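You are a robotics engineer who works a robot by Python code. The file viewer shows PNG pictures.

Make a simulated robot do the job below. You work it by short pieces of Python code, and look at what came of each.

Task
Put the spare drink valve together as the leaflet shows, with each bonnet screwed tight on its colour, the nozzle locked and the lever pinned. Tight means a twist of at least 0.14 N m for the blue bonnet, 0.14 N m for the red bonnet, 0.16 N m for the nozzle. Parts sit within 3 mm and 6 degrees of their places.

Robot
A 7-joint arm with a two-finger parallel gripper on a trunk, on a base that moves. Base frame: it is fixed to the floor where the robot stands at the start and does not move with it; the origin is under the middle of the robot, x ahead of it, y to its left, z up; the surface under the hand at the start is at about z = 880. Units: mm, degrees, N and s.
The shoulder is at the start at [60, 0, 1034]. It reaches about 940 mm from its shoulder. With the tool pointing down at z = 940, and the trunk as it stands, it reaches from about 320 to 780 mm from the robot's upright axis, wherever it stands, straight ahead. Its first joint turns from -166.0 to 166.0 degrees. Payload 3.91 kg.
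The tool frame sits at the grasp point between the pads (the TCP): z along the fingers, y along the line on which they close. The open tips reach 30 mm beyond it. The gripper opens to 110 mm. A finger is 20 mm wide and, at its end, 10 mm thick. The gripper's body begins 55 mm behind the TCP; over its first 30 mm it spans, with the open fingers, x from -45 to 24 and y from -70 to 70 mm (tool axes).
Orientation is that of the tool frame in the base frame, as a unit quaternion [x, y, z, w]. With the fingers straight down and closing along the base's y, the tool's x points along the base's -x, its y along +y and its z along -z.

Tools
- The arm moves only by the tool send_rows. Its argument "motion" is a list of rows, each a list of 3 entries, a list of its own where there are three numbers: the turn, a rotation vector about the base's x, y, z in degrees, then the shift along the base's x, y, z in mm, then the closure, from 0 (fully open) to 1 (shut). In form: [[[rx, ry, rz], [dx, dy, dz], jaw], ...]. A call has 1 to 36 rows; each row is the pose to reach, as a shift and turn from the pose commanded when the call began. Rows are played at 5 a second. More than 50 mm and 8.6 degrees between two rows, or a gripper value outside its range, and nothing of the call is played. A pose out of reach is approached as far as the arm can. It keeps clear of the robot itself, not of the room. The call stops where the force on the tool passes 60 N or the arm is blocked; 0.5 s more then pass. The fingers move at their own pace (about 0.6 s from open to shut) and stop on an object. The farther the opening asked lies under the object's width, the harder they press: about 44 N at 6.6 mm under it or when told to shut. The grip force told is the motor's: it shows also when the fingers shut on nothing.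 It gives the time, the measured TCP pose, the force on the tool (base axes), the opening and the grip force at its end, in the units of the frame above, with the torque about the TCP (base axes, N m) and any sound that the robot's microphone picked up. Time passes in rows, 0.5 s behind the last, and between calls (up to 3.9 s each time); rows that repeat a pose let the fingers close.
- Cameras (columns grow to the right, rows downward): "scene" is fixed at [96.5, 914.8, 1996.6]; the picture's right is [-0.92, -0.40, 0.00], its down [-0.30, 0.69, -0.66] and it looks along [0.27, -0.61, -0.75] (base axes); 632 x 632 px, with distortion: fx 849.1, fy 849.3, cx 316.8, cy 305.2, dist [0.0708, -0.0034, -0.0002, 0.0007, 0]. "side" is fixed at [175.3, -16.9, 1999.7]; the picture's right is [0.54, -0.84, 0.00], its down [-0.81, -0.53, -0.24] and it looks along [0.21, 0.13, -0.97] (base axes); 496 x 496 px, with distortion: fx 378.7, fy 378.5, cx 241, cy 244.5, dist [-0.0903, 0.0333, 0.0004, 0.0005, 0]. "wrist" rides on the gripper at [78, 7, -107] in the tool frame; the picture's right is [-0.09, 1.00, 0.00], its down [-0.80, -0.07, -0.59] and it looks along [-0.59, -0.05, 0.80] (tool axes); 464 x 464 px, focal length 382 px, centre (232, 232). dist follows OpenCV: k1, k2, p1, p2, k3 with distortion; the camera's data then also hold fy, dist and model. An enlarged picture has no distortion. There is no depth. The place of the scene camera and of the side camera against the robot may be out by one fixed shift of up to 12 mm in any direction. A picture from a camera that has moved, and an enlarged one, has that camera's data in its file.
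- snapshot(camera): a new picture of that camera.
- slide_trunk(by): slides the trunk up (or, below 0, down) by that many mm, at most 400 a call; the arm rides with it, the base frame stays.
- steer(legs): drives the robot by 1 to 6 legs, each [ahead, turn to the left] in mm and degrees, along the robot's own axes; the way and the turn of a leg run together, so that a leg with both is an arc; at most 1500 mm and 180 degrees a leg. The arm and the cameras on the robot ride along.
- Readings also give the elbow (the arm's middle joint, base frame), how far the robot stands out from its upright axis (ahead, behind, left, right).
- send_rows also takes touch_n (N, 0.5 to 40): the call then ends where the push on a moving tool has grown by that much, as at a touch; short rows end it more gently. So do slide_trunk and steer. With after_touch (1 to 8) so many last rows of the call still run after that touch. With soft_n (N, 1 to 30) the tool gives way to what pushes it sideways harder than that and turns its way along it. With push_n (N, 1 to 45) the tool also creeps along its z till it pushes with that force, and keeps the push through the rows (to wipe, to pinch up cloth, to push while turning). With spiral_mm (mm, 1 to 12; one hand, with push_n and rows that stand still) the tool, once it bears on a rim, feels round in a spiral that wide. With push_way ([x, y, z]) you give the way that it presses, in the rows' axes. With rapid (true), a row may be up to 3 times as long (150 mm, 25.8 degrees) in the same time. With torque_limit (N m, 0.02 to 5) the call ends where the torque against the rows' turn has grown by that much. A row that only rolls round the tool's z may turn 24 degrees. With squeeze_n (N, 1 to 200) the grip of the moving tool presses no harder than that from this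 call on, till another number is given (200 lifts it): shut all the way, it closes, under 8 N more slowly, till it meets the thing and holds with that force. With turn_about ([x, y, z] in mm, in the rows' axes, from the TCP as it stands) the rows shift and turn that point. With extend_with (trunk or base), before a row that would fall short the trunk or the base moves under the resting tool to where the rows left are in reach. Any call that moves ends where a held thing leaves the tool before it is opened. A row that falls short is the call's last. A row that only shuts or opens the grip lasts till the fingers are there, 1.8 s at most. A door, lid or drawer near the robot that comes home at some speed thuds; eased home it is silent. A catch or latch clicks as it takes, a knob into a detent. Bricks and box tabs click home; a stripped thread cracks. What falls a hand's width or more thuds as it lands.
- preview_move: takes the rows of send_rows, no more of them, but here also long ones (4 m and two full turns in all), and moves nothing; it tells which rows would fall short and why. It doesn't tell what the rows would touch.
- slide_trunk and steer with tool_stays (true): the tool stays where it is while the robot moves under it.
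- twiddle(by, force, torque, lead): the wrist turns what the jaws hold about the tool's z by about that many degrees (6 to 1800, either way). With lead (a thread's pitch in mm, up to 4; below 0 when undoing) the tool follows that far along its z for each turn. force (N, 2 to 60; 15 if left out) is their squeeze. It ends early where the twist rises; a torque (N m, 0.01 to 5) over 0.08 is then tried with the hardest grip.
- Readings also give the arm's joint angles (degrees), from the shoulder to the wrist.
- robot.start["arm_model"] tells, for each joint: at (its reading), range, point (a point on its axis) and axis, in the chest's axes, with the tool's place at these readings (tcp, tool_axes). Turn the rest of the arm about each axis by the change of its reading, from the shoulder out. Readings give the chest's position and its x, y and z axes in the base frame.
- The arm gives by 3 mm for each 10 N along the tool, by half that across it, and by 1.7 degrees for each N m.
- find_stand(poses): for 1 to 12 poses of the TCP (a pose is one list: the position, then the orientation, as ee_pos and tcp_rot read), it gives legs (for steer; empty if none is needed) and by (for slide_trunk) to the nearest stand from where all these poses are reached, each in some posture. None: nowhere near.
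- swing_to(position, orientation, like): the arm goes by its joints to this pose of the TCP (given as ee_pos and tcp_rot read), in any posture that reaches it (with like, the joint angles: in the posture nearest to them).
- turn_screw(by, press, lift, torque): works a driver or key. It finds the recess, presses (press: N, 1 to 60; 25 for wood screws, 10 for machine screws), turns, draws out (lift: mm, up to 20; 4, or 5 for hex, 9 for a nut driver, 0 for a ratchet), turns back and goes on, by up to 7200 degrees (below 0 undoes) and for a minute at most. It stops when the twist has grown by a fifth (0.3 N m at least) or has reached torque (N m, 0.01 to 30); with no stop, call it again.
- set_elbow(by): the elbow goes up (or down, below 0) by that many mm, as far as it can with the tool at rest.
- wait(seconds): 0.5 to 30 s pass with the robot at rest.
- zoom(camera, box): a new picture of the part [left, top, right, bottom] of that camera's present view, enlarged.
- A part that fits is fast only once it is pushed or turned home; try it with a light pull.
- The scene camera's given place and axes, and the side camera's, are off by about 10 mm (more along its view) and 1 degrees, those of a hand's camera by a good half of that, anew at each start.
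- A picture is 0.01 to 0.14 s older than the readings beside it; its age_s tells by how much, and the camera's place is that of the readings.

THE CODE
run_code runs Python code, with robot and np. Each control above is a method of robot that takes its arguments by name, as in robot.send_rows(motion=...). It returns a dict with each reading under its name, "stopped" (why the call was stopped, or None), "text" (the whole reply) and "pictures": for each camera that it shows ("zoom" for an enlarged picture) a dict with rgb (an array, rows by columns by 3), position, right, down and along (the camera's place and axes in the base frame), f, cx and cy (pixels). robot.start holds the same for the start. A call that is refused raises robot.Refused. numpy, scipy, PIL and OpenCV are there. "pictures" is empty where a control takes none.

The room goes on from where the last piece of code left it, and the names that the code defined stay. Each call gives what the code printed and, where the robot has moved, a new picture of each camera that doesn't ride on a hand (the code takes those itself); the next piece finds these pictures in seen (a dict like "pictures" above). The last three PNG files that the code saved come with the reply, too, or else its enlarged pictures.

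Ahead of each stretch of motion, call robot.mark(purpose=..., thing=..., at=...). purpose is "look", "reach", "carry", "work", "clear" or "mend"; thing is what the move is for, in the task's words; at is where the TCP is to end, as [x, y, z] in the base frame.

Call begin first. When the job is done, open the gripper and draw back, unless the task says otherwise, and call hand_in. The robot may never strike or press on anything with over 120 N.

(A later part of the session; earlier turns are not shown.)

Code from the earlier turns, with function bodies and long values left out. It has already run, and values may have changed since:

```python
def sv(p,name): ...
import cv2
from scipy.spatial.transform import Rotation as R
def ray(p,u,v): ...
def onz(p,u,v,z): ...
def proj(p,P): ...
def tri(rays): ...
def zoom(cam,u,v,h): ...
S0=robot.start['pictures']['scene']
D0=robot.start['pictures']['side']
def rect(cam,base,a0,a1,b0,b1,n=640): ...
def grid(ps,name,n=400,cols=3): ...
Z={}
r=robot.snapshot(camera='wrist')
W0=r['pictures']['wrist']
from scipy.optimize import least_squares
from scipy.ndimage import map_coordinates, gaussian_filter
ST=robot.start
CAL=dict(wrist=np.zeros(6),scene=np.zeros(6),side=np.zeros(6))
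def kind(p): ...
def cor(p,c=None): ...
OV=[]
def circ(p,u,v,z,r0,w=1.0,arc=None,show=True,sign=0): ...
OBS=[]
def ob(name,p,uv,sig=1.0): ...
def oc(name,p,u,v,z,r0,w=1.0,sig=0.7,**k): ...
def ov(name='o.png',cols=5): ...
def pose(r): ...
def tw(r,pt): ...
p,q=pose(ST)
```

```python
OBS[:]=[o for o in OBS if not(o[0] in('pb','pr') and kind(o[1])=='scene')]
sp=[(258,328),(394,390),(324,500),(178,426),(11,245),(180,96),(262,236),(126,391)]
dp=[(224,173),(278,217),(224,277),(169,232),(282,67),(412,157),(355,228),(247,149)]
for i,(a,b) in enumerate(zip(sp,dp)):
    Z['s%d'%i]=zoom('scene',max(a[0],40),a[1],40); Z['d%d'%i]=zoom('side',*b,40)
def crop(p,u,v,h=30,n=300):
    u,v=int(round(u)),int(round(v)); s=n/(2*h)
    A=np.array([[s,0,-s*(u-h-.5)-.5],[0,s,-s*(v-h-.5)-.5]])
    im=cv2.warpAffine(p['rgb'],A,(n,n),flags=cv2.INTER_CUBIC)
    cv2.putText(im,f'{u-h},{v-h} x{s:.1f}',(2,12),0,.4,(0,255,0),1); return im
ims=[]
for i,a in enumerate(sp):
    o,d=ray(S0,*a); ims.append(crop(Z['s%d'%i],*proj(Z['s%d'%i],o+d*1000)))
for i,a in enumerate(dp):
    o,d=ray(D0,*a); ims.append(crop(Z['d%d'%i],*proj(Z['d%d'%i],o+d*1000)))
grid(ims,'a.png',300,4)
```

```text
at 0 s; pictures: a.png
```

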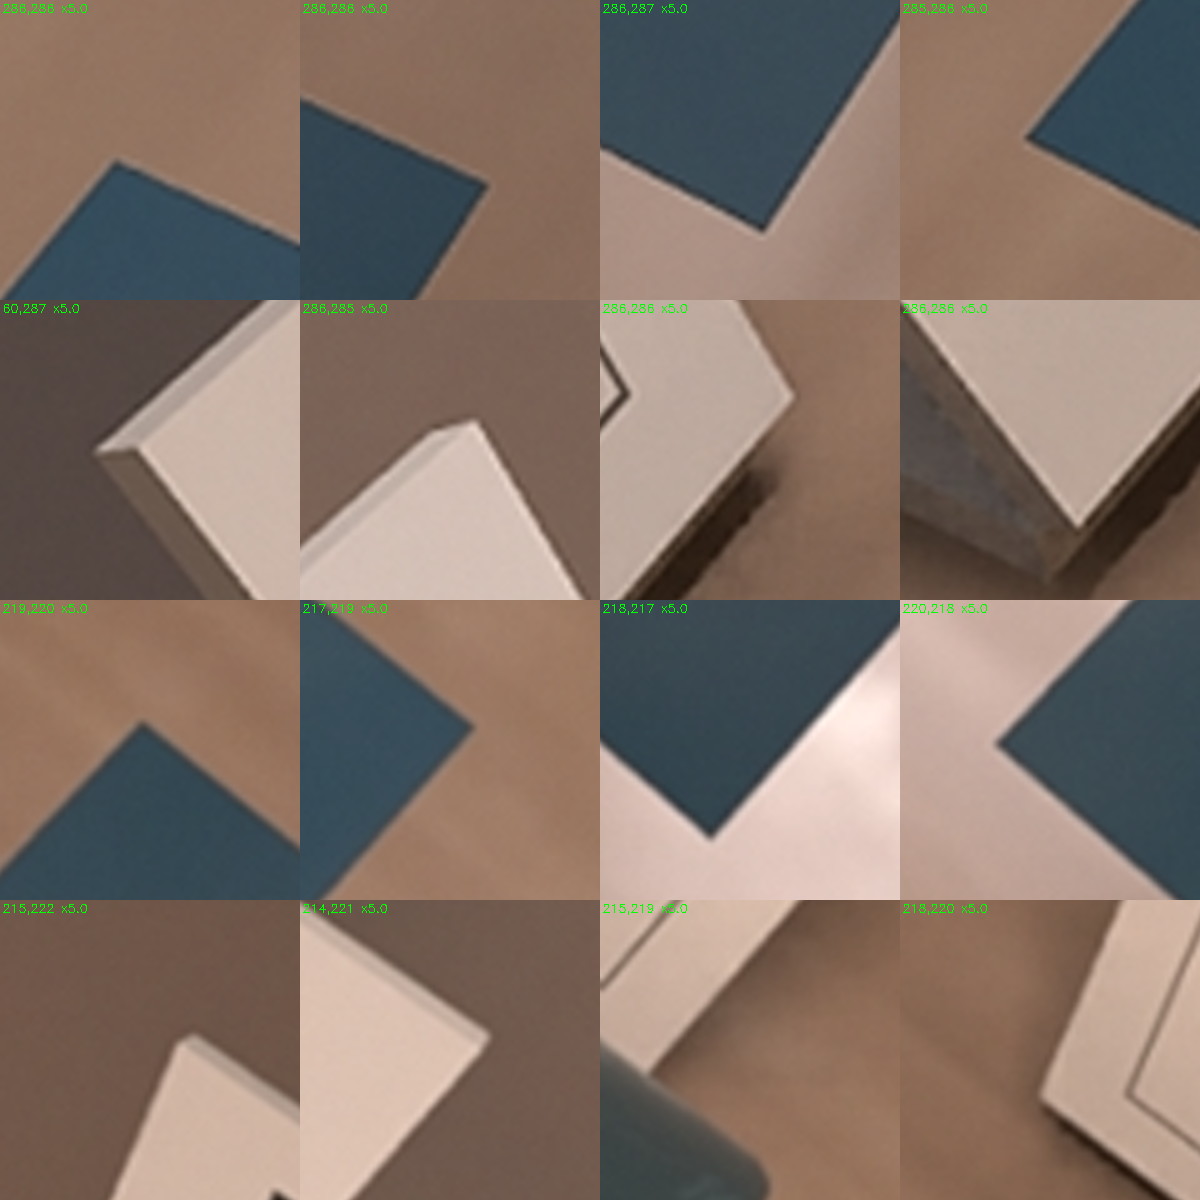

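```python
def cc(x0,y0,U,V,s=5.): return (x0+(U%300)/s,y0+(V%300)/s)
ob('m0',Z['s0'],cc(286,286,116,159)); ob('m1',Z['s1'],cc(286,286,490,184)); ob('m2',Z['s2'],cc(286,287,764,234)); ob('m3',Z['s3'],cc(285,286,1024,139))
ob('m0',Z['d0'],cc(219,220,143,720)); ob('m1',Z['d1'],cc(217,219,475,726)); ob('m2',Z['d2'],cc(218,217,711,840)); ob('m3',Z['d3'],cc(220,218,995,744))
ob('L0',Z['s4'],cc(60,287,136,446)); ob('L0',Z['d4'],cc(218,222,180,1044),1.5)
ob('L1',Z['s5'],cc(286,285,476,420)); ob('L1',Z['d5'],cc(214,221,479,1048),1.5)
ob('L3',Z['s7'],cc(286,286,1078,528)); ob('L3',Z['d7'],cc(218,220,1040,1095))
ob('m0',Z['w7'],(362,1376-928))
ob('sc',Z['b'],(129,582),2); ob('sc',Z['w9'],(254,238),2)
ob('dif',Z['a'],(256,204),1.5); ob('dif',Z['k'],(311,149),1.5)
ob('h1',Z['a'],(510,247),1.5); ob('h1',Z['k'],(282,334),1.5)
ob('h2',Z['a'],(592,148),1.5); ob('h2',Z['k'],(390,421),1.5)
oc('noz',Z['d'],108,463,925,13,1.5); oc('noz',Z['m'],141,109,925,11,1.5)
ov()
# tool-fixed observations (wrist picture at start): camera pose nominal in tool
FT=[(Z['w10'],(297,115),(10,-55,30)),(Z['w10'],(367,304),(-10,-55,30)),(Z['w11'],(101,88),(10,55,30)),(Z['w11'],(76,294),(-10,55,30))]
SAMEZ=[['m0','m1','m2','m3'],['sl1','sl2'],['rb','rr'],['pb','pr'],['h1','h2'],['L0','L1']]
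SAMEXY=[['pb','rb'],['pr','rr']]
PT={}
def ba(useft=True,verbose=True):
    names=sorted(set(o[0] for o in OBS))
    for n in names:
        if n not in PT:
            l=[o for o in OBS if o[0]==n]
            PT[n]=tri([ray(cor(o[1]),*o[2]) for o in l])[0] if len(l)>1 else onz(cor(l[0][1]),*l[0][2],925)
    P0=np.array([PT[n] for n in names]); ix={n:i for i,n in enumerate(names)}
    ks=[kind(o[1]) for o in OBS]
    def f(x):
        c=dict(wrist=x[:6],scene=x[6:12],side=x[12:18]); P=x[18:].reshape(-1,3); e=[]
        for (n,p,uv,s),k in zip(OBS,ks): e+=list((proj(cor(p,c[k]),P[ix[n]])-uv)/s)
        e+=list(x[:3]/4)+list(x[3:6]/.5)+list(x[6:9]/12)+list(x[9:12]/1)+list(x[12:15]/12)+list(x[15:18]/1)
        for g in SAMEZ: e+=[(P[ix[a],2]-P[ix[g[0]],2])/.05 for a in g[1:]]
        for a,b in SAMEXY: e+=list((P[ix[a],:2]-P[ix[b],:2])/.05)
        e.append((P[ix['m0'],2]-880)/5)
        e+=list(((P-P0)/300).ravel())
        if useft:
            for p,uv,t in FT:
                X=W0['position']+pose(ST)[1].apply(np.array(t)-[78,7,-107]); e+=list((proj(cor(p,c['wrist']),X)-uv)/5)
        return np.array(e)
    x0=np.r_[CAL['wrist'],CAL['scene'],CAL['side'],P0.ravel()]
    s=least_squares(f,x0,loss='soft_l1',f_scale=2,x_scale='jac')
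    CAL.update(wrist=s.x[:6],scene=s.x[6:12],side=s.x[12:18])
    for n in names: PT[n]=s.x[18:].reshape(-1,3)[ix[n]]
    if verbose:
        print(CAL,s.cost); print('sd',np.sqrt(np.diag(np.linalg.inv(s.jac.T@s.jac)))[:21])
        for n in names: print(n,PT[n],[np.round(s.fun[2*i:2*i+2],1).tolist() for i,o in enumerate(OBS) if o[0]==n])
        print(s.fun[-8:])
ba()
```

```text
noz scene [107.909 463.608] [565.459 385.856 925.   ] r 11.91 e 0.022
noz side [140.92 109.58] [559.003 373.877 925.   ] r 11.96 e 0.026
{'wrist': array([1.671, 5.53 , 6.16 , 2.014, 0.074, 0.283]), 'scene': array([-15.421, -25.608,  -0.472,  -1.152,   1.708,  -0.547]), 'side': array([ 30.072, -33.08 ,  -4.599,  -1.975,  -2.297,  -0.224])} 5348.8299868299255
sd [ 0.897  1.361  0.606  0.506  0.295  0.214  7.17   7.079  8.689  0.269  0.318  0.337 10.953  7.411  5.852  0.402  0.58   0.253  4.221  3.352  4.285]
L0 [ 824.703  281.608 1134.484] [[-0.4, -0.0], [0.0, 2.5]]
L1 [ 779.471 -128.972 1134.482] [[-0.2, -0.5], [-1.0, 0.7]]
L3 [665.213 301.713 887.239] [[-0.0, -0.0], [-0.0, 0.0]]
dif [ 551.067 -314.579  906.915] [[0.4, 0.2], [0.3, -0.6]]
h1 [ 469.536 -351.173  888.288] [[0.3, 0.3], [0.4, -0.4]]
h2 [ 461.337 -413.586  888.288] [[0.2, -0.1], [-0.0, -0.3]]
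m0 [536.693  94.546 881.149] [[-1.1, 1.2], [342.2, 273.1], [0.0, -0.3]]
m1 [278.189 119.59  881.145] [[-1.1, -0.8], [-323.5, 403.1]]
m2 [306.754 346.978 881.138] [[0.6, -1.0], [-319.5, -285.8]]
m3 [565.187 319.72  881.153] [[0.9, 0.9], [354.0, -363.2]]
noz [539.645 381.368 933.201] [[-0.4, -0.2], [-0.4, 0.8]]
pb [399.668  23.81  948.546] [[1.3, -0.3]]
pn [384.08  -97.964 944.946] [[0.3, 0.1], [0.0, 0.1]]
pr [392.271 -34.297 948.549] [[0.1, -0.5]]
rb [399.659  23.838 934.09 ] [[0.9, -0.5], [-0.8, 0.7]]
rr [392.258 -34.292 934.095] [[-0.3, 1.0], [-0.5, 0.6]]
sc [405.03   77.689 894.862] [[0.1, 0.1], [0.0, 0.1]]
sl1 [ 496.241 -205.981  902.019] [[-2.0, 3.1], [1.6, -1.0], [-0.8, -1.0]]
sl2 [ 588.918 -235.495  902.005] [[3.2, -3.6], [-0.6, -0.6], [0.9, 0.5]]
[ 0.324 -1.535  0.083  0.962 -0.061 -0.56  -0.33   1.691]
at 0 s; pictures: o.png
```

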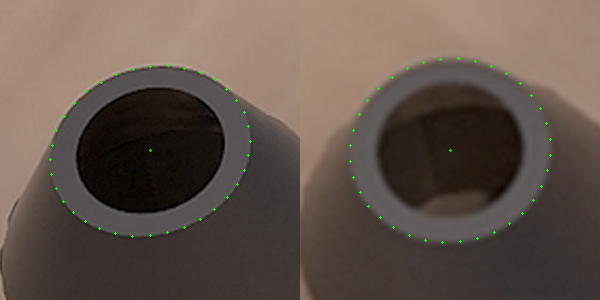

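```python
for i,o in enumerate(OBS):
    if o[0] in('m0','m1','m2','m3') and kind(o[1])=='side': OBS[i]=('m%d'%((int(o[0][1])-1)%4),)+o[1:]
for k in CAL: CAL[k]=np.zeros(6)
ba()
```

```text
{'wrist': array([ 2.06 ,  1.244,  5.581,  0.377, -0.061,  0.451]), 'scene': array([ 8.742,  6.042, -3.201,  0.141,  0.423,  0.915]), 'side': array([-2.882,  0.251,  0.801, -0.005, -0.274, -0.473])} 5.380602309774573
sd [0.766 0.678 0.581 0.238 0.252 0.191 5.049 3.297 8.398 0.11  0.196 0.199 5.21  3.723 5.193 0.18  0.263 0.225 4.035 3.097 2.162]
L0 [ 827.667  282.591 1144.833] [[-0.0, -0.1], [-0.2, 0.2]]
L1 [ 781.314 -131.125 1144.833] [[0.0, 0.1], [0.2, -0.1]]
L3 [678.998 300.113 887.328] [[-0.0, -0.0], [-0.1, 0.1]]
dif [ 560.167 -318.708  908.371] [[0.1, 0.1], [0.1, -0.2]]
h1 [ 478.728 -355.055  886.928] [[0.0, 0.1], [0.1, 0.0]]
h2 [ 470.267 -417.875  886.927] [[-0.2, -0.2], [-0.2, 0.2]]
m0 [547.265  94.421 881.507] [[-0.1, -0.0], [0.4, -0.0], [0.1, -0.2]]
m1 [285.98  128.576 881.506] [[-0.1, -0.1], [-0.2, 0.2]]
m2 [315.547 355.001 881.507] [[-0.1, -0.0], [-0.2, 0.3]]
m3 [576.917 320.905 881.507] [[0.0, 0.1], [0.2, -0.1]]
noz [551.213 380.986 927.458] [[0.1, 0.1], [0.1, -0.2]]
pb [407.834  24.238 942.147] [[-0.0, -0.0]]
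pn [391.557 -99.662 938.385] [[0.2, 0.1], [0.0, 0.1]]
pr [400.095 -34.81  942.146] [[0.2, 0.0]]
rb [407.834  24.237 928.705] [[-0.1, 0.1], [-0.0, -0.0]]
rr [400.096 -34.806 928.704] [[0.1, -0.1], [-0.1, 0.0]]
sc [414.488  78.418 889.927] [[0.4, 0.2], [0.0, 0.2]]
sl1 [ 504.826 -208.478  902.252] [[-0.1, 0.1], [-0.2, -0.3], [-0.2, 0.0]]
sl2 [ 599.854 -240.135  902.252] [[-0.1, -0.2], [-0.0, 0.1], [0.1, -0.1]]
[ 0.06  -1.004  0.359  0.762  0.074 -0.664 -0.425  1.072]
at 0 s; pictures: none, as the robot has not moved
```

```python
k=632/421
def T(*l): return tri([ray(cor(Z[a] if isinstance(a,str) else a),u,v) for a,u,v in l])
print('pisB top',T(('e',249*k,213*k),('n',214,743-496)))
print('sprB top',T(('e',182*k,123*k),('n',301,735-496)))
print('red top',T(('f',(628-421)*k,163*k),('o',741-496,734-496)))
print('blue top',T(('j',(1029-842)*k,(583-421)*k),('l',274,93)))
print('pin top',T(('i',(647-421)*k,(505-421)*k),('k',376,374)))
for n,a,b in [('cube',(721-632,696-632),(1431-992,138)),('cube',(781-632,709-632),(1415-992,165)),('cube',(757-632,757-632),(1386-992,151)),('cube',(696-632,743-632),(1401-992,124)),
  ('pad',(1046-632,768-632),(1355-992,295)),('pad',(1193-632,803-632),(1318-992,368)),('pad',(1154-632,888-632),(1267-992,343)),('pad',(1006-632,852-632),(1305-992,273)),
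  ('post',(400,785-632),(1339-992,758-496)),('post',(472,810-632),(1310-992,794-496)),('post',(443,852-632),(1273-992,762-496)),('post',(369,823-632),(1301-992,726-496))]:
    print(n,T(('c' if n=='post' else 'd',*a),('p' if n=='post' else 'm',*b)))
def zat(p,u,v,xy):
    o,d=ray(cor(p),u,v); t=((np.array(xy[:2])-o[:2])@d[:2])/(d[:2]@d[:2]); P=o+t*d; return P
print('sprA base',onz(cor(Z['g']),(1046-842)*k,228*k,881))
b=onz(cor(Z['g']),(1046-842)*k,228*k,881); print(zat(Z['g'],(1044-842)*k,190*k,b))
b=onz(cor(Z['h']),206*k,(683-421)*k,880.7); print('pisA',b,zat(Z['h'],220*k,(581-421)*k,b),zat(Z['h'],217*k,(603-421)*k,b))
for nm,a in dict(floor=(Z['w2'],228,229,929,10,1,(-60,60)),floorn=(Z['w3'],232,225,929,8,1,(-80,30)),bore=(Z['w5'],234,247,901.3,6.4,.6)).items():
    print(nm,circ(*a))
print(circ(Z['w2'],229,248,942.1,13.6,.6)); print(circ(Z['w3'],223,237,938.4,16.6,.6))
print(circ(Z['f'],(628-421)*k,163*k,930,17,1.5));print(circ(Z['l'],274,93,930,17,1.5)); print(circ(Z['k'],302,152,900,14,1.5)); print(circ(Z['k'],376,374,930,6,1));
print(circ(Z['w7'],226,1212-928,895,5.8,.6))
ov()
```

```text
pisB top (array([729.736, 381.416, 920.435]), [0.02, 0.02])
sprB top (array([772.97 , 353.747, 894.902]), [0.1, 0.1])
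red top (array([394.941, 464.442, 926.742]), [0.12, 0.12])
blue top (array([ 721.411, -186.16 ,  928.241]), [0.5, 0.5])
pin top (array([ 474.857, -387.035,  930.108]), [0.24, 0.24])
cube (array([632.868, 254.025, 898.436]), [0.13, 0.13])
cube (array([614.863, 252.304, 899.707]), [0.16, 0.16])
cube (array([613.246, 269.119, 899.332]), [0.26, 0.26])
cube (array([630.9  , 271.183, 898.853]), [0.25, 0.25])
pad (array([539.445, 239.568, 895.63 ]), [0.47, 0.47])
pad (array([497.021, 233.808, 894.195]), [0.29, 0.29])
pad (array([494.431, 263.007, 893.604]), [0.02, 0.02])
pad (array([536.707, 268.017, 893.884]), [0.21, 0.21])
post (array([ 381.401, -275.323,  934.44 ]), [0.22, 0.22])
post (array([ 357.883, -272.031,  935.044]), [1.84, 1.84])
post (array([ 361.19 , -251.501,  932.821]), [2.09, 2.09])
post (array([ 384.66 , -253.822,  934.369]), [0.46, 0.46])
sprA base [502.163  61.384 881.   ]
[502.223  61.413 895.294]
pisA [296.036 -66.8   880.7  ] [296.039 -66.8   918.328] [296.033 -66.801 910.334]
floor (array([227.057, 225.785]), array([399.992, -34.793, 929.   ]), np.float64(9.752370213411929), 0.005083148361666776)
floorn (array([231.598, 222.183]), array([391.504, -99.541, 929.   ]), np.float64(7.773254758954907), 0.004897149114011663)
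bore (array([234.511, 246.646]), array([ 504.873, -208.491,  901.3  ]), np.float64(6.286738902866215), 0.017366403769842158)
(array([229.2  , 248.865]), array([400.177, -34.812, 942.1  ]), np.float64(13.470215238392896), 0.02956459481603397)
(array([222.785, 237.657]), array([391.533, -99.652, 938.4  ]), np.float64(16.355557873019), 0.011377758438778245)
(array([310.416, 243.838]), array([393.964, 465.734, 930.   ]), np.float64(16.81217675331948), 0.022759347304917993)
(array([274.219,  92.278]), array([ 721.465, -185.785,  930.   ]), np.float64(16.76367524657787), 0.024718440930667995)
(array([303.73 , 151.779]), array([ 559.773, -318.697,  900.   ]), np.float64(12.979389468612023), 0.024774806523492288)
(array([377.219, 374.332]), array([ 474.82, -387.62,  930.  ]), np.float64(5.46840158329193), 0.030054945772677547)
(array([224.103, 284.195]), array([502.119,  60.868, 895.   ]), np.float64(5.365404093907944), 0.019597093618231542)
at 0 s; pictures: o.png
```

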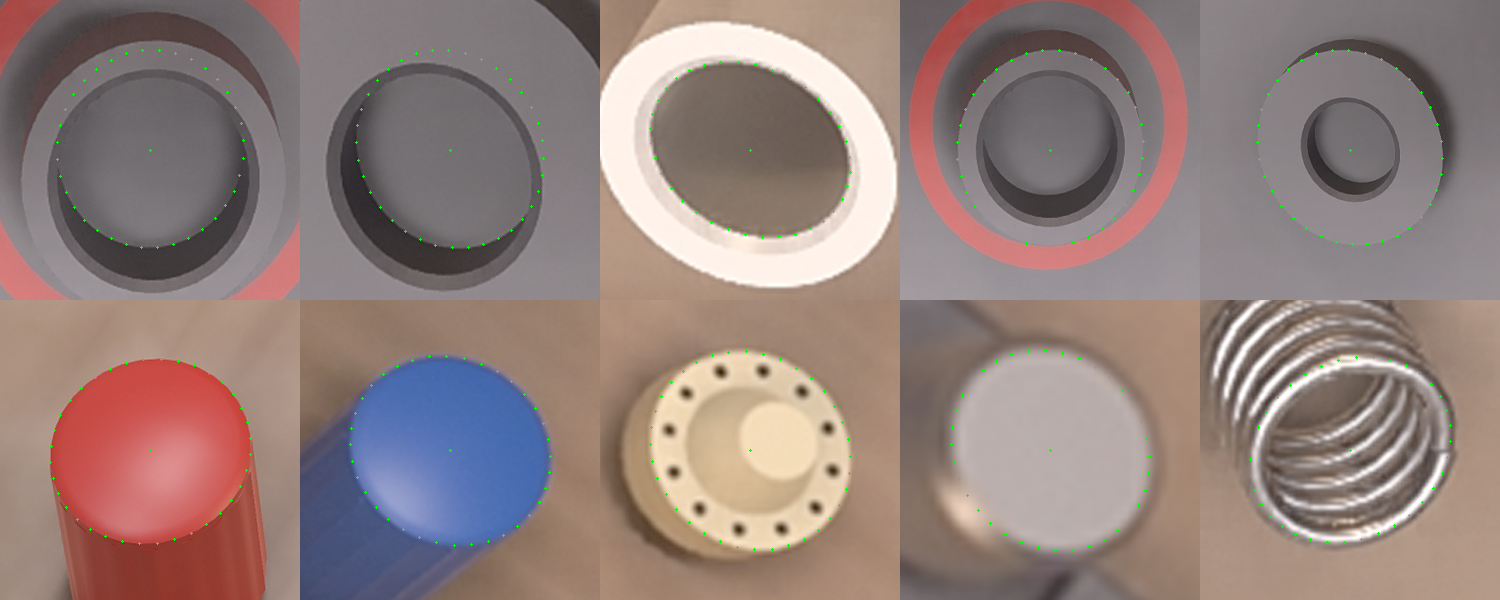

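```python
R0=R.from_quat([0,1,0,0])
def Rt(yaw,tilt=0): return R.from_euler('z',yaw,degrees=True)*R.from_euler('y',-tilt,degrees=True)*R0
def tcp(pt,q,d=30): return np.array(pt,float)-q.apply([0,0,d])
LAST=ST
def prev(l):
    p,q=pose(LAST)
    rows=[[np.degrees((b*q.inv()).as_rotvec()).tolist(),(np.array(a)-p).tolist(),0.] for a,b in l]
    return robot.preview_move(motion=rows)['text']
for nm,pt,y,t in [('pisA',(296,-67,903),-10,0),('pisA',(296,-67,1000),-10,0),('pisA',(296,-67,903),-10,-10),('blue',(721,-186,900),0,0),('blue',(721,-186,1000),0,0),('pisB',(730,381,905),20,15),('pisB',(730,381,905),20,20),('sprB',(773,354,888),20,20),('sprB',(773,354,888),20,25),('sprB',(773,354,888),10,30)]:
    q=Rt(y,t); print(nm,pt,y,t,prev([(tcp(pt,q),q)]))
q=Rt(0)
print(robot.find_stand(poses=[[773,354,915,0,1,0,0],[730,381,935,0,1,0,0],[408,24,990,0,1,0,0]])['text'])
print(onz(cor(S0),505,306,875),onz(cor(S0),447,463,875),onz(cor(S0),286,614,881),onz(cor(S0),584,125,881))
print(tri([ray(cor(S0),447,463),ray(cor(D0),178,297)]))
print(onz(cor(S0),36,348,882))
```

```text
pisA (296, -67, 903) -10 0 would fall short: row 1 (row 1: joint 4 at its end (1 is at the shoulder); short by 21.0 mm and 1.0 degrees; the last pose is in reach with the trunk moved by -50.0 mm; with extend_with the robot looks for a place from which the rows are in reach)
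pisA (296, -67, 1000) -10 0 every row is in reach
pisA (296, -67, 903) -10 -10 every row is in reach
blue (721, -186, 900) 0 0 every row is in reach
blue (721, -186, 1000) 0 0 every row is in reach
pisB (730, 381, 905) 20 15 every row is in reach
pisB (730, 381, 905) 20 20 every row is in reach
sprB (773, 354, 888) 20 20 every row is in reach
sprB (773, 354, 888) 20 25 every row is in reach
sprB (773, 354, 888) 10 30 every row is in reach
legs: [[0.0, 18.4], [237.2, 0.0], [0.0, -18.4]]
by: -100.0
[ 169.722 -122.908  875.   ] [171.184 220.017 875.   ] [300.774 523.98  881.   ] [ 145.808 -684.516  881.   ]
(array([171.478, 213.597, 864.756]), [0.49, 0.49])
[869.667 274.64  882.   ]
at 0 s; pictures: scene, side
```

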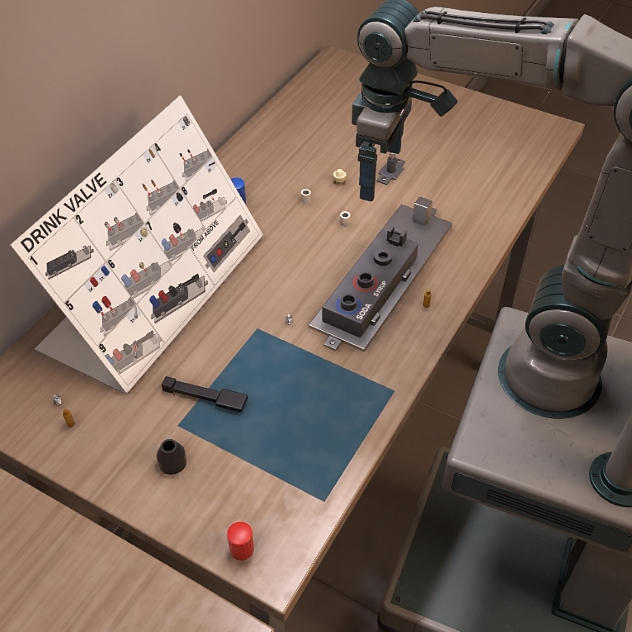

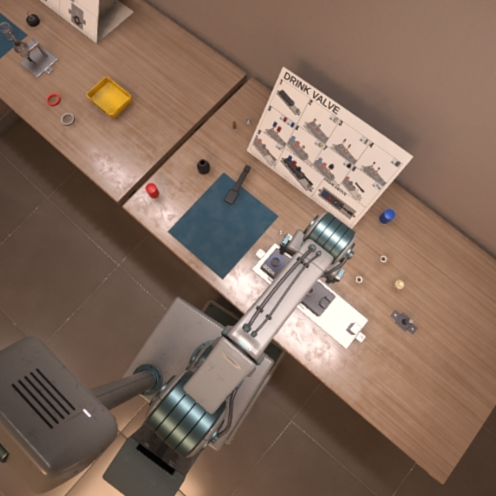

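```python
CMD=[pose(ST)[0],R0,0.0]
LOG=[]
def J(w): return float(np.clip(1-w/110.,0,1))
def show(r):
    p,q=pose(r)
    print('t',r['time'],'tip',(p+q.apply([0,0,30])).round(1),'cmdtip',(CMD[0]+CMD[1].apply([0,0,30])).round(1),'drot',np.degrees((q*CMD[1].inv()).as_rotvec()).round(2),'F',r['ft_force'],'T',r['wrist_torque'],'w',r['gripper_width'],'g',r['grasp_force'],'stop',r['stopped'])
    known=('time','ee_pos','tcp_rot','ft_force:','wrist_torque','gripper_width','grasp_force','elbow','robot x','stands','chest')
    print(' | '.join(l for l in r['text'].split('\n') if not l.startswith(known)))
def tip(): return CMD[0]+CMD[1].apply([0,0,30])
def plan(wps,sm=0.5,wmax=38.):
    # wps: (tip point, rotation or None, opening or None, speed)
    q0=CMD[1]; X=[np.r_[tip(),0,0,0,CMD[2]]]; t=[0.]; q=q0; j=CMD[2]
    for pt,qq,w,v in wps:
        qn=q if qq is None else qq; j=j if w is None else J(w)
        x=np.r_[pt,np.degrees((qn*q0.inv()).as_rotvec()),j]
        t.append(t[-1]+max(np.linalg.norm(x[:3]-X[-1][:3])/v,np.degrees((qn*q.inv()).magnitude())/wmax,0.05)); X.append(x); q=qn
    X=np.array(X); Tt=t[-1]+sm; n=int(np.ceil(Tt/.2-1e-6)); rows=[]
    for ti in np.arange(1,n+1)*Tt/n:
        ts=ti-np.linspace(0,sm,21)
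        x=np.array([np.interp(ts,t,X[:,k]).mean() for k in range(7)])
        qi=R.from_rotvec(np.radians(x[3:6]))*q0
        rows.append([x[3:6].tolist(),(tcp(x[:3],qi)-CMD[0]).tolist(),float(np.clip(x[6],0,1))])
    return rows
def send(rows,**k):
    global LAST
    r=robot.send_rows(motion=rows,**k); LAST=r
    if r['stopped'] or 'push_n' in k or 'soft_n' in k:
        CMD[0]=pose(r)[0]
        if np.abs(rows[-1][0]).max()>1e-6 or 'soft_n' in k: CMD[1]=pose(r)[1]
        CMD[2]=rows[-1][2]
    else:
        CMD[0]=CMD[0]+np.array(rows[-1][1]); CMD[1]=R.from_rotvec(np.radians(rows[-1][0]))*CMD[1]; CMD[2]=rows[-1][2]
    LOG.append(({a:b for a,b in r.items() if a!='pictures'},CMD[0].copy(),CMD[1])); show(r); return r
def go(*wps,sm=0.5,**k): return send(plan(wps,sm),**k)
def grip(w,**k): return send([[[0,0,0],[0,0,0],J(w)]],**k)
def wsnap():
    global W
    W=robot.snapshot(camera='wrist')['pictures']['wrist']; p,q=pose(LAST)
    print('cam in tool (reading)',q.inv().apply(W['position']-p).round(2),' (cmd)',CMD[1].inv().apply(W['position']-CMD[0]).round(2)); return W
def zw(P,h=39,cam='wrist'):
    b={'wrist':lambda:W,'scene':lambda:S0,'side':lambda:D0}[cam]()
    u,v=proj(cor(b),P); n=b['rgb'].shape[0]
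    return zoom(cam,np.clip(u,h,n-h),np.clip(v,h,n-h),h)
def cfit(p,P,r,w=1.0,**k): return circ(p,*proj(cor(p),P),P[2],r,w,**k)
def addc(name,r,h=39,w=1.2,cam='wrist',**k):
    p=zw(PT[name],h,cam); uv,c,rr,e=cfit(p,PT[name],r,w,**k); print(name,c,'d',(c-PT[name])[:2],'r %.2f e %.3f'%(rr,e)); ob(name,p,uv,1.5); return p
robot.mark(purpose='reach',thing='first sleeve',at=[505,-208,925])
r=go(([504.8,-208.5,1000],Rt(-22),50,220),([504.8,-208.5,925],None,40,150))
wsnap(); sv(W,'w.png'); print(r['pictures'].keys())
```

```text
t 2.6 tip [ 505.3 -206.8  924.7] cmdtip [ 504.8 -208.5  925. ] drot [ 0.    0.   -0.01] F [-0.1, 0.1, 1.2] T [0.01, -0.02, 0.03] w 40.2 g 0.0 stop None
joint angles: [13.5, 26.6, -14.6, 104.6, 8.5, 49.8, -10.1] | joints allow a turn about the tool's z of: [230.0, -220.0] | trunk travel left (down, up): [-479.0, 131.0]
cam in tool (reading) [  75.89    8.15 -107.8 ]  (cmd) [  76.06    9.93 -107.5 ]
dict_keys([])
at 3 s; pictures: scene, side, w.png
```

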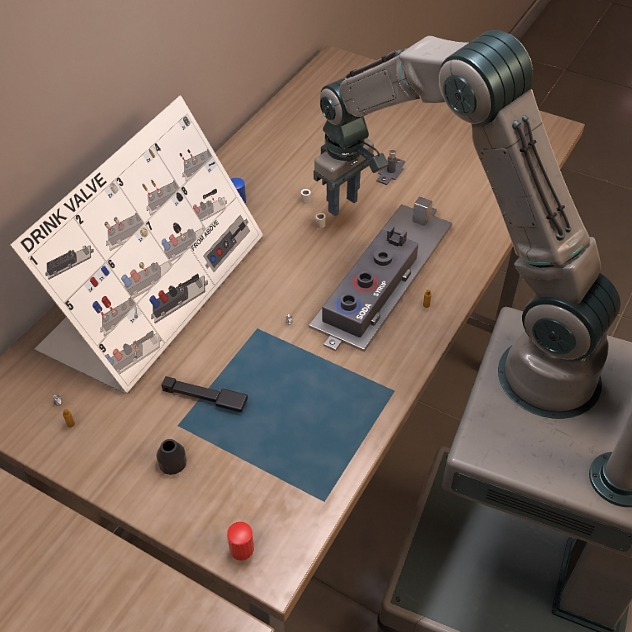

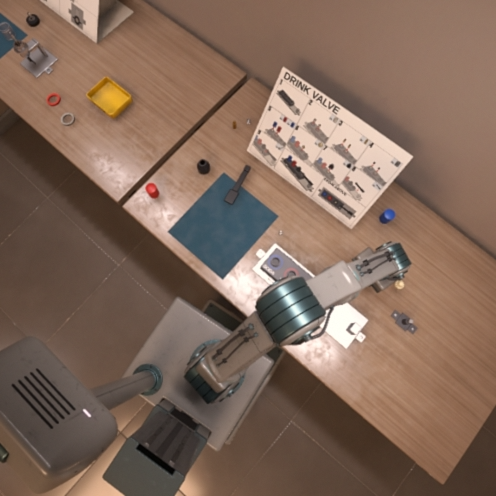

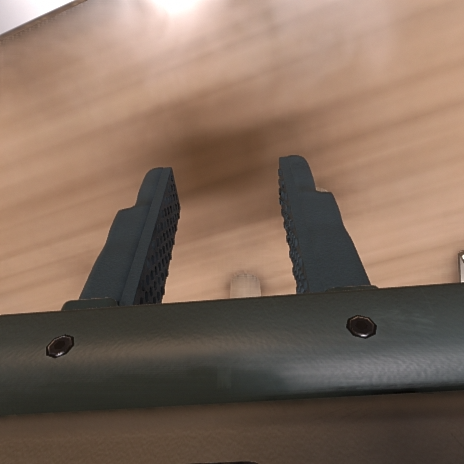

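```python
Z['t']=zoom('scene',330,200,55); sv(Z['t'],'a.png')
print(r['text'])
print(proj(cor(Z['t']),[PT['sl1'],PT['sl2'],tw(LAST,[10,30,30]),tw(LAST,[-10,30,30])]))
Z['u']=zoom('wrist',240,250,60); sv(Z['u'],'b.png')
```

```text
time: 2.6
ee_pos: [505.3, -206.8, 954.7]
tcp_rot: [0.191, 0.982, 0.0, 0.0]
ft_force: [-0.1, 0.1, 1.2]
wrist_torque: [0.01, -0.02, 0.03]
gripper_width: 40.2
grasp_force: 0.0
joint angles: [13.5, 26.6, -14.6, 104.6, 8.5, 49.8, -10.1]
elbow: [258.8, -57.5, 1355.1]
joints allow a turn about the tool's z of: [230.0, -220.0]
trunk travel left (down, up): [-479.0, 131.0]
robot x, y, heading: [-0.4, -5.9, -0.1]
stands out: [564.0, 250.0, 258.0, 268.0]
chest position: [-1.3, 0.1, 1034.9]
chest axes: [[1.0, 0.0, -0.0002], [0.0, 1.0, 0.0], [0.0002, 0.0, 1.0]]
[[403.123 400.582]
 [176.531 269.979]
 [359.789 411.349]
 [315.338 382.117]]
at 3 s; pictures: a.png, b.png
```

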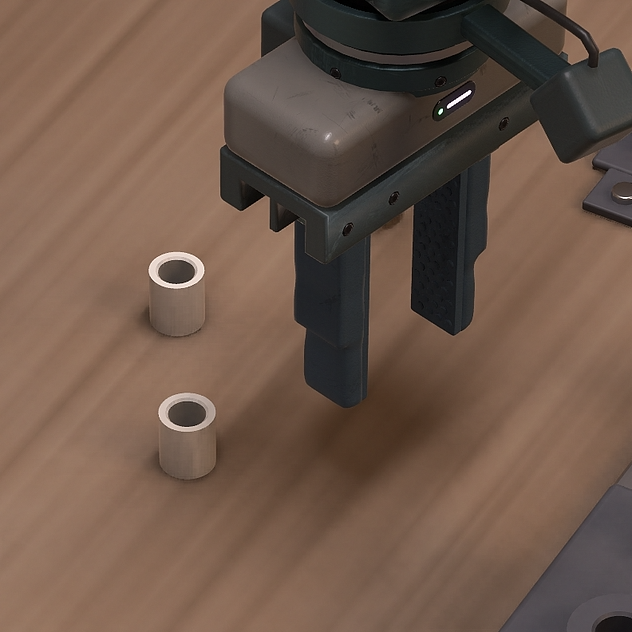

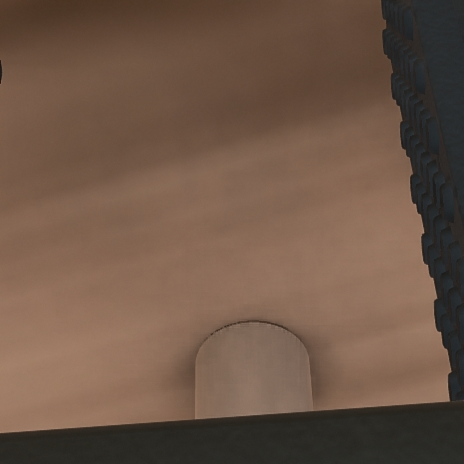

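```python
uv,c,rr,e=circ(Z['t'],187,410,902.25,9.45); print(c,rr,e); print(circ(Z['t'],176,270,902.25,9.45)); OV.clear()
PT['sl1b']=c.copy(); ob('sl1b',Z['t'],uv,.7); SAMEZ[1].append('sl1b')
robot.mark(purpose='reach',thing='first sleeve',at=[c[0],c[1],925])
r=go(([c[0]-.5,c[1]-1.5,912],None,40,120))
wsnap(); sv(W,'w.png')
```

```text
[ 568.596 -176.039  902.25 ] 9.452912951193776 0.016463312575210942
(array([176.533, 270.141]), array([ 599.821, -240.061,  902.25 ]), np.float64(9.455240386760964), 0.017803139523906948)
t 4.3 tip [ 569.2 -175.1  911.9] cmdtip [ 568.1 -177.5  912. ] drot [ 0.    0.   -0.01] F [-0.5, 0.1, 0.4] T [0.0, -0.04, 0.0] w 40.2 g 0.0 stop None
joint angles: [9.6, 33.6, -13.3, 94.8, 9.2, 52.6, -4.3] | joints allow a turn about the tool's z of: [210.0, -220.0] | trunk travel left (down, up): [-479.0, 131.0]
cam in tool (reading) [  76.48    6.94 -108.1 ]  (cmd) [  76.36    9.63 -108.  ]
at 4 s; pictures: scene, side, w.png
```

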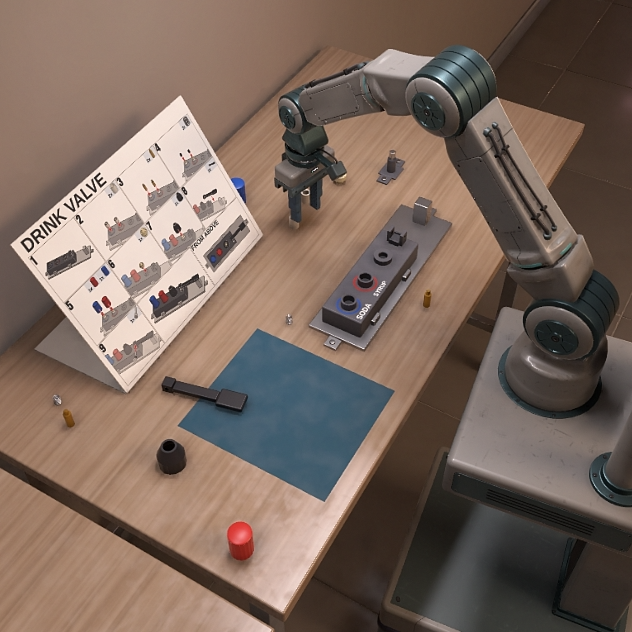

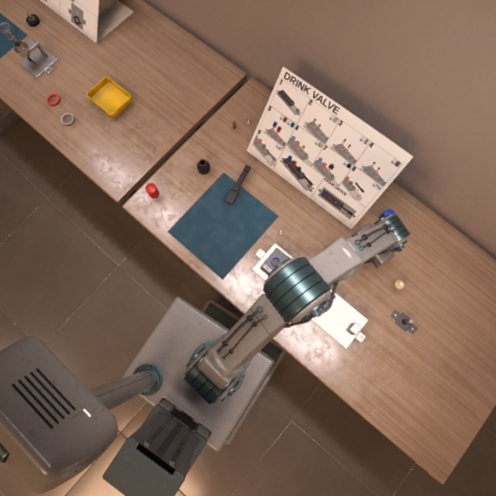

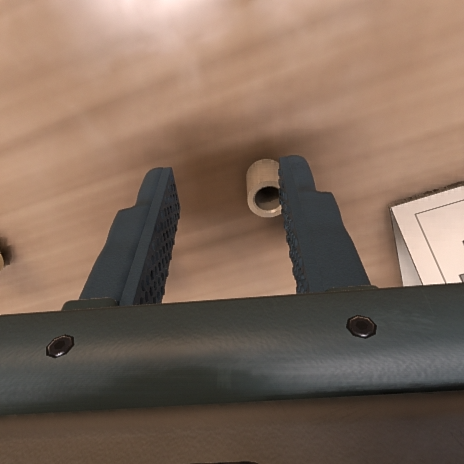

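```python
Z['t']=zoom('scene',305,200,55); sv(Z['t'],'a.png')
print(proj(cor(Z['t']),[PT['sl1b'],PT['sl2'],tw(LAST,[10,30,30]),tw(LAST,[-10,30,30])]))
Z['u']=zoom('wrist',265,190,40); sv(Z['u'],'b.png')
print(proj(cor(W),[PT['sl1b'],PT['sl2']]), onz(cor(W),267,200,902.25))
```

```text
[[330.776 412.259]
 [320.28  270.071]
 [283.738 450.965]
 [240.806 421.646]]
[[224.144 168.387]
 [141.263 271.476]] [ 590.839 -166.574  902.25 ]
at 4 s; pictures: a.png, b.png
```

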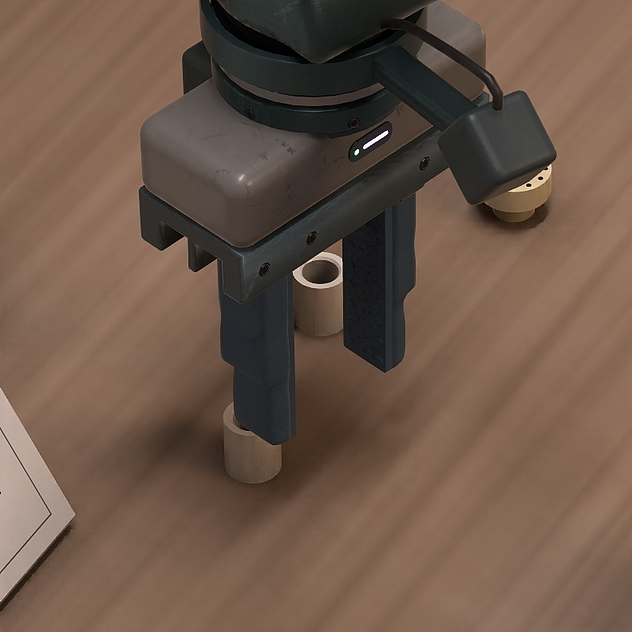

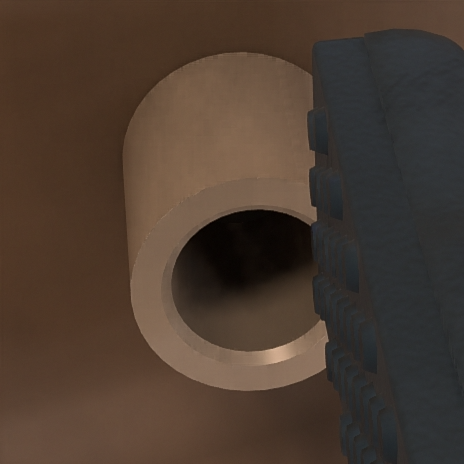

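```python
print(circ(Z['u'],246,283,902.25,9.45,arc=(-170,20)))
r=robot.wait(seconds=0.5); LAST=r; show(r); wsnap()
Z['u']=zoom('wrist',265,190,40)
uv,c,rr,e=circ(Z['u'],246,283,902.25,9.45,arc=(-170,20)); print(uv,c,rr,e); ov()
```

```text
(array([255.169, 287.236]), array([ 591.021, -165.695,  902.25 ]), np.float64(9.44299021006408), 0.0046002428641892775)
t 4.8 tip [ 569.1 -175.3  912. ] cmdtip [ 568.1 -177.5  912. ] drot [-0.02 -0.11 -0.01] F [1.2, -0.5, -0.2] T [-0.02, 0.01, -0.01] w 40.2 g 0.1 stop None
mean force: [-0.23, -0.49, -0.14] | joint angles: [9.6, 33.6, -13.3, 94.9, 9.2, 52.6, -4.3] | trunk travel left (down, up): [-479.0, 131.0]
cam in tool (reading) [  76.36    6.94 -108.15]  (cmd) [  76.57    9.34 -108.  ]
[258.183 286.013] [ 590.944 -165.702  902.25 ] 9.44266732150648 0.011168890003400638
at 5 s; pictures: scene, side, o.png
```

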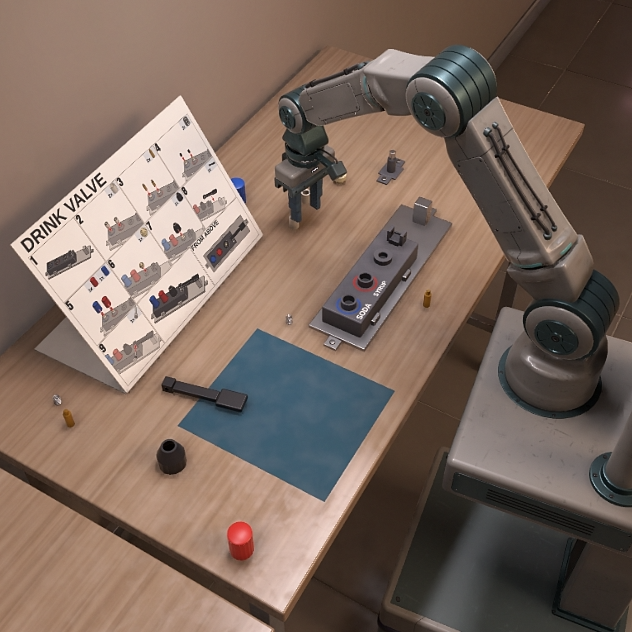

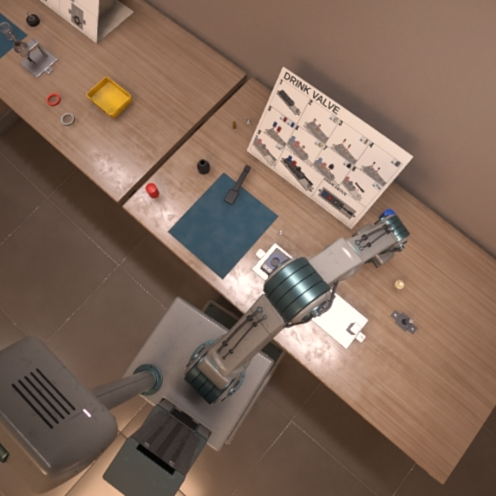

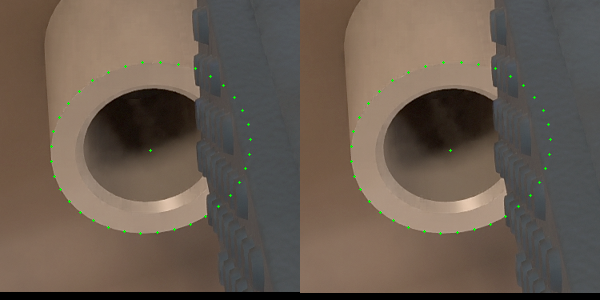

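```python
OBS[:]=[o for o in OBS if o[0]!='sl1b']; SAMEZ[1].remove('sl1b'); PT['sl1b']=c.copy()
for z in (879.5,880.5,881.5): print(z,cfit(Z['u'],[c[0],c[1],z],9.45,.8,arc=(110,240),show=False))
ra=np.array([-0.0885,0.9961,0]); al=np.array([-0.5930,-0.0527,0.8035]); ra/=np.linalg.norm(ra); al-=ra*(al@ra); al/=np.linalg.norm(al); MN=np.c_[ra,np.cross(al,ra),al]
def tpose(p=None):
    p=W if p is None else p
    q=R.from_matrix(np.c_[p['right'],p['down'],p['along']]@MN.T); return p['position']-q.apply([78,7,-107]),q
def ttip(p=None):
    a,q=tpose(p); return a+q.apply([0,0,30])
def intool(P,p=None):
    a,q=tpose(p); return q.inv().apply(np.array(P)-a)
def wsnap(sync=True):
    global W
    W=robot.snapshot(camera='wrist')['pictures']['wrist']; a,q=tpose()
    print('true tip',ttip().round(2),'minus cmd',(ttip()-tip()).round(2),'drot',np.degrees((q*CMD[1].inv()).as_rotvec()).round(2))
    if sync: CMD[0]=tcp(ttip(),CMD[1])
    return W
wsnap()
robot.mark(purpose='reach',thing='first sleeve',at=[c[0],c[1],925.4])
r=go(([c[0],c[1],908],None,40,70),([c[0],c[1],895.4],None,40,40),sm=.3)
wsnap(); Z['u']=zw(c); print(cfit(Z['u'],c,9.45,1.5)); sv(W,'w.png'); ov()
```

```text
879.5 (array([237.453, 154.319]), array([ 591.818, -165.952,  879.5  ]), np.float64(9.447004424518063), 0.012664162316817964)
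880.5 (array([237.444, 154.32 ]), array([ 591.3  , -165.799,  880.5  ]), np.float64(9.389996298344263), 0.01271156612934678)
881.5 (array([237.45 , 154.335]), array([ 590.783, -165.646,  881.5  ]), np.float64(9.334469313923465), 0.01241559267930304)
true tip [ 570.34 -176.    913.05] minus cmd [2.25 1.53 1.05] drot [-0.04 -0.02  0.01]
t 6.1 tip [ 588.4 -165.4  894.6] cmdtip [ 590.9 -165.7  895.4] drot [-0.02 -0.11 -0.01] F [-0.3, -0.5, 0.1] T [0.0, 0.01, 0.0] w 40.2 g 0.1 stop None
joint angles: [8.5, 37.0, -12.7, 91.8, 9.6, 52.1, -2.6] | joints allow a turn about the tool's z of: [210.0, -220.0] | trunk travel left (down, up): [-479.0, 131.0]
true tip [ 590.65 -165.43  894.33] minus cmd [-0.29  0.27 -1.07] drot [ 0.05 -0.05  0.06]
(array([219.256, 226.126]), array([ 589.985, -166.211,  902.25 ]), np.float64(9.294979766394894), 0.0013794199137322494)
at 6 s; pictures: scene, side, w.png, o.png
```

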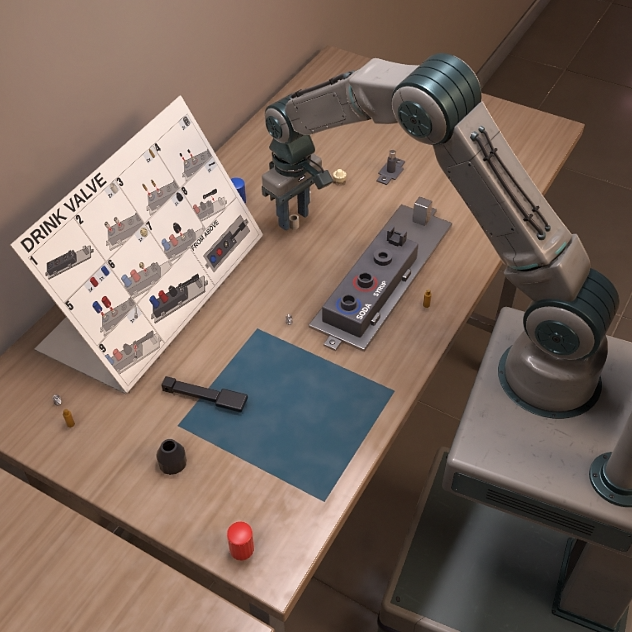

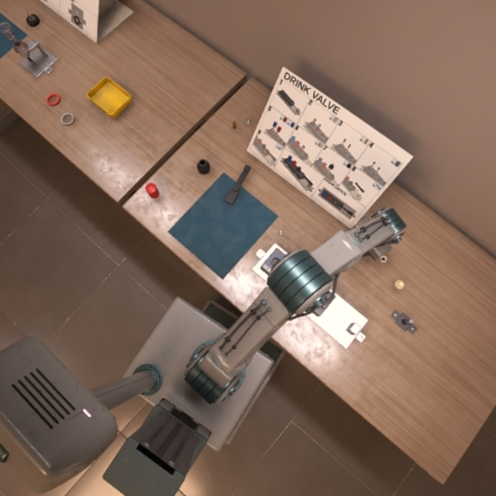

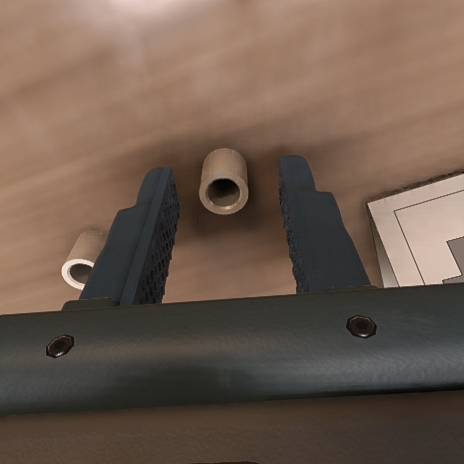

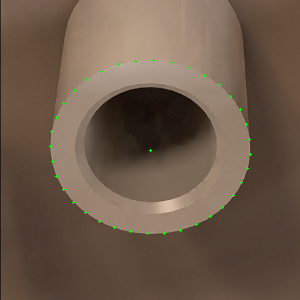

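```python
OFFS=np.array([2.25,1.53,1.05])+[-0.29,0.27,-1.07]
def wsnap(sync=False):
    global W,OFFS
    W=robot.snapshot(camera='wrist')['pictures']['wrist']; a,q=tpose()
    print('cam tip',ttip().round(2),'minus cmd',(ttip()-tip()).round(2),'drot',np.degrees((q*CMD[1].inv()).as_rotvec()).round(2))
    if sync: OFFS=OFFS+ttip()-tip(); CMD[0]=tcp(ttip(),CMD[1])
    return W
def c3(p,P,r,w=1.2,**k):
    uv,c,rr,e=cfit(p,P,r,w,**k); o=cor(p)['position']; return o+(c-o)*r/rr
r=grip(0,squeeze_n=20)
wsnap(); Z['u']=zw(c); P=c3(Z['u'],c,9.35,1.5); print(P,intool(P)); HS=intool(P)
if 15<r['gripper_width']<20:
    b=PT['pb']
    robot.mark(purpose='carry',thing='first sleeve',at=[b[0],b[1],974])
    r=go(([590.6,-165.4,945],None,None,150),([545,-118,985],Rt(-17),None,220),([b[0],b[1],985],Rt(0),None,220),([b[0],b[1],963],None,None,60))
    wsnap(); sv(W,'w.png')
    Z['u']=zw(b+[0,0,8],70); sv(Z['u'],'a.png')
```

```text
t 7.8 tip [ 588.3 -165.6  894.2] cmdtip [ 590.7 -165.4  894.3] drot [-0.02 -0.11 -0.01] F [1.1, -0.5, -0.7] T [0.0, 0.0, 0.0] w 17.7 g 16.8 stop None
mean force: [-0.02, 0.07, -0.16] | joint angles: [8.5, 37.1, -12.7, 91.9, 9.6, 52.0, -2.6] | joints allow a turn about the tool's z of: [210.0, -220.0] | trunk travel left (down, up): [-479.0, 131.0]
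cam tip [ 590.5  -165.58  894.07] minus cmd [-0.15 -0.15 -0.26] drot [ 0.03 -0.07  0.05]
[ 590.76  -165.277  901.625] [-0.134  0.38  22.445]
t 10.7 tip [404.6  23.6 963.6] cmdtip [407.8  24.2 963. ] drot [-0.23 -0.11 -0.34] F [0.3, -0.2, 0.2] T [0.0, 0.0, -0.02] w 17.7 g 16.9 stop None
joint angles: [-8.6, 4.2, -4.6, 129.0, 0.2, 46.8, 4.1] | joints allow a turn about the tool's z of: [170.0, -170.0] | trunk travel left (down, up): [-479.0, 131.0]
cam tip [407.55  25.84 963.4 ] minus cmd [-0.29  1.6   0.4 ] drot [-0.07  0.   -0.36]
at 11 s; pictures: scene, side, w.png, a.png
```

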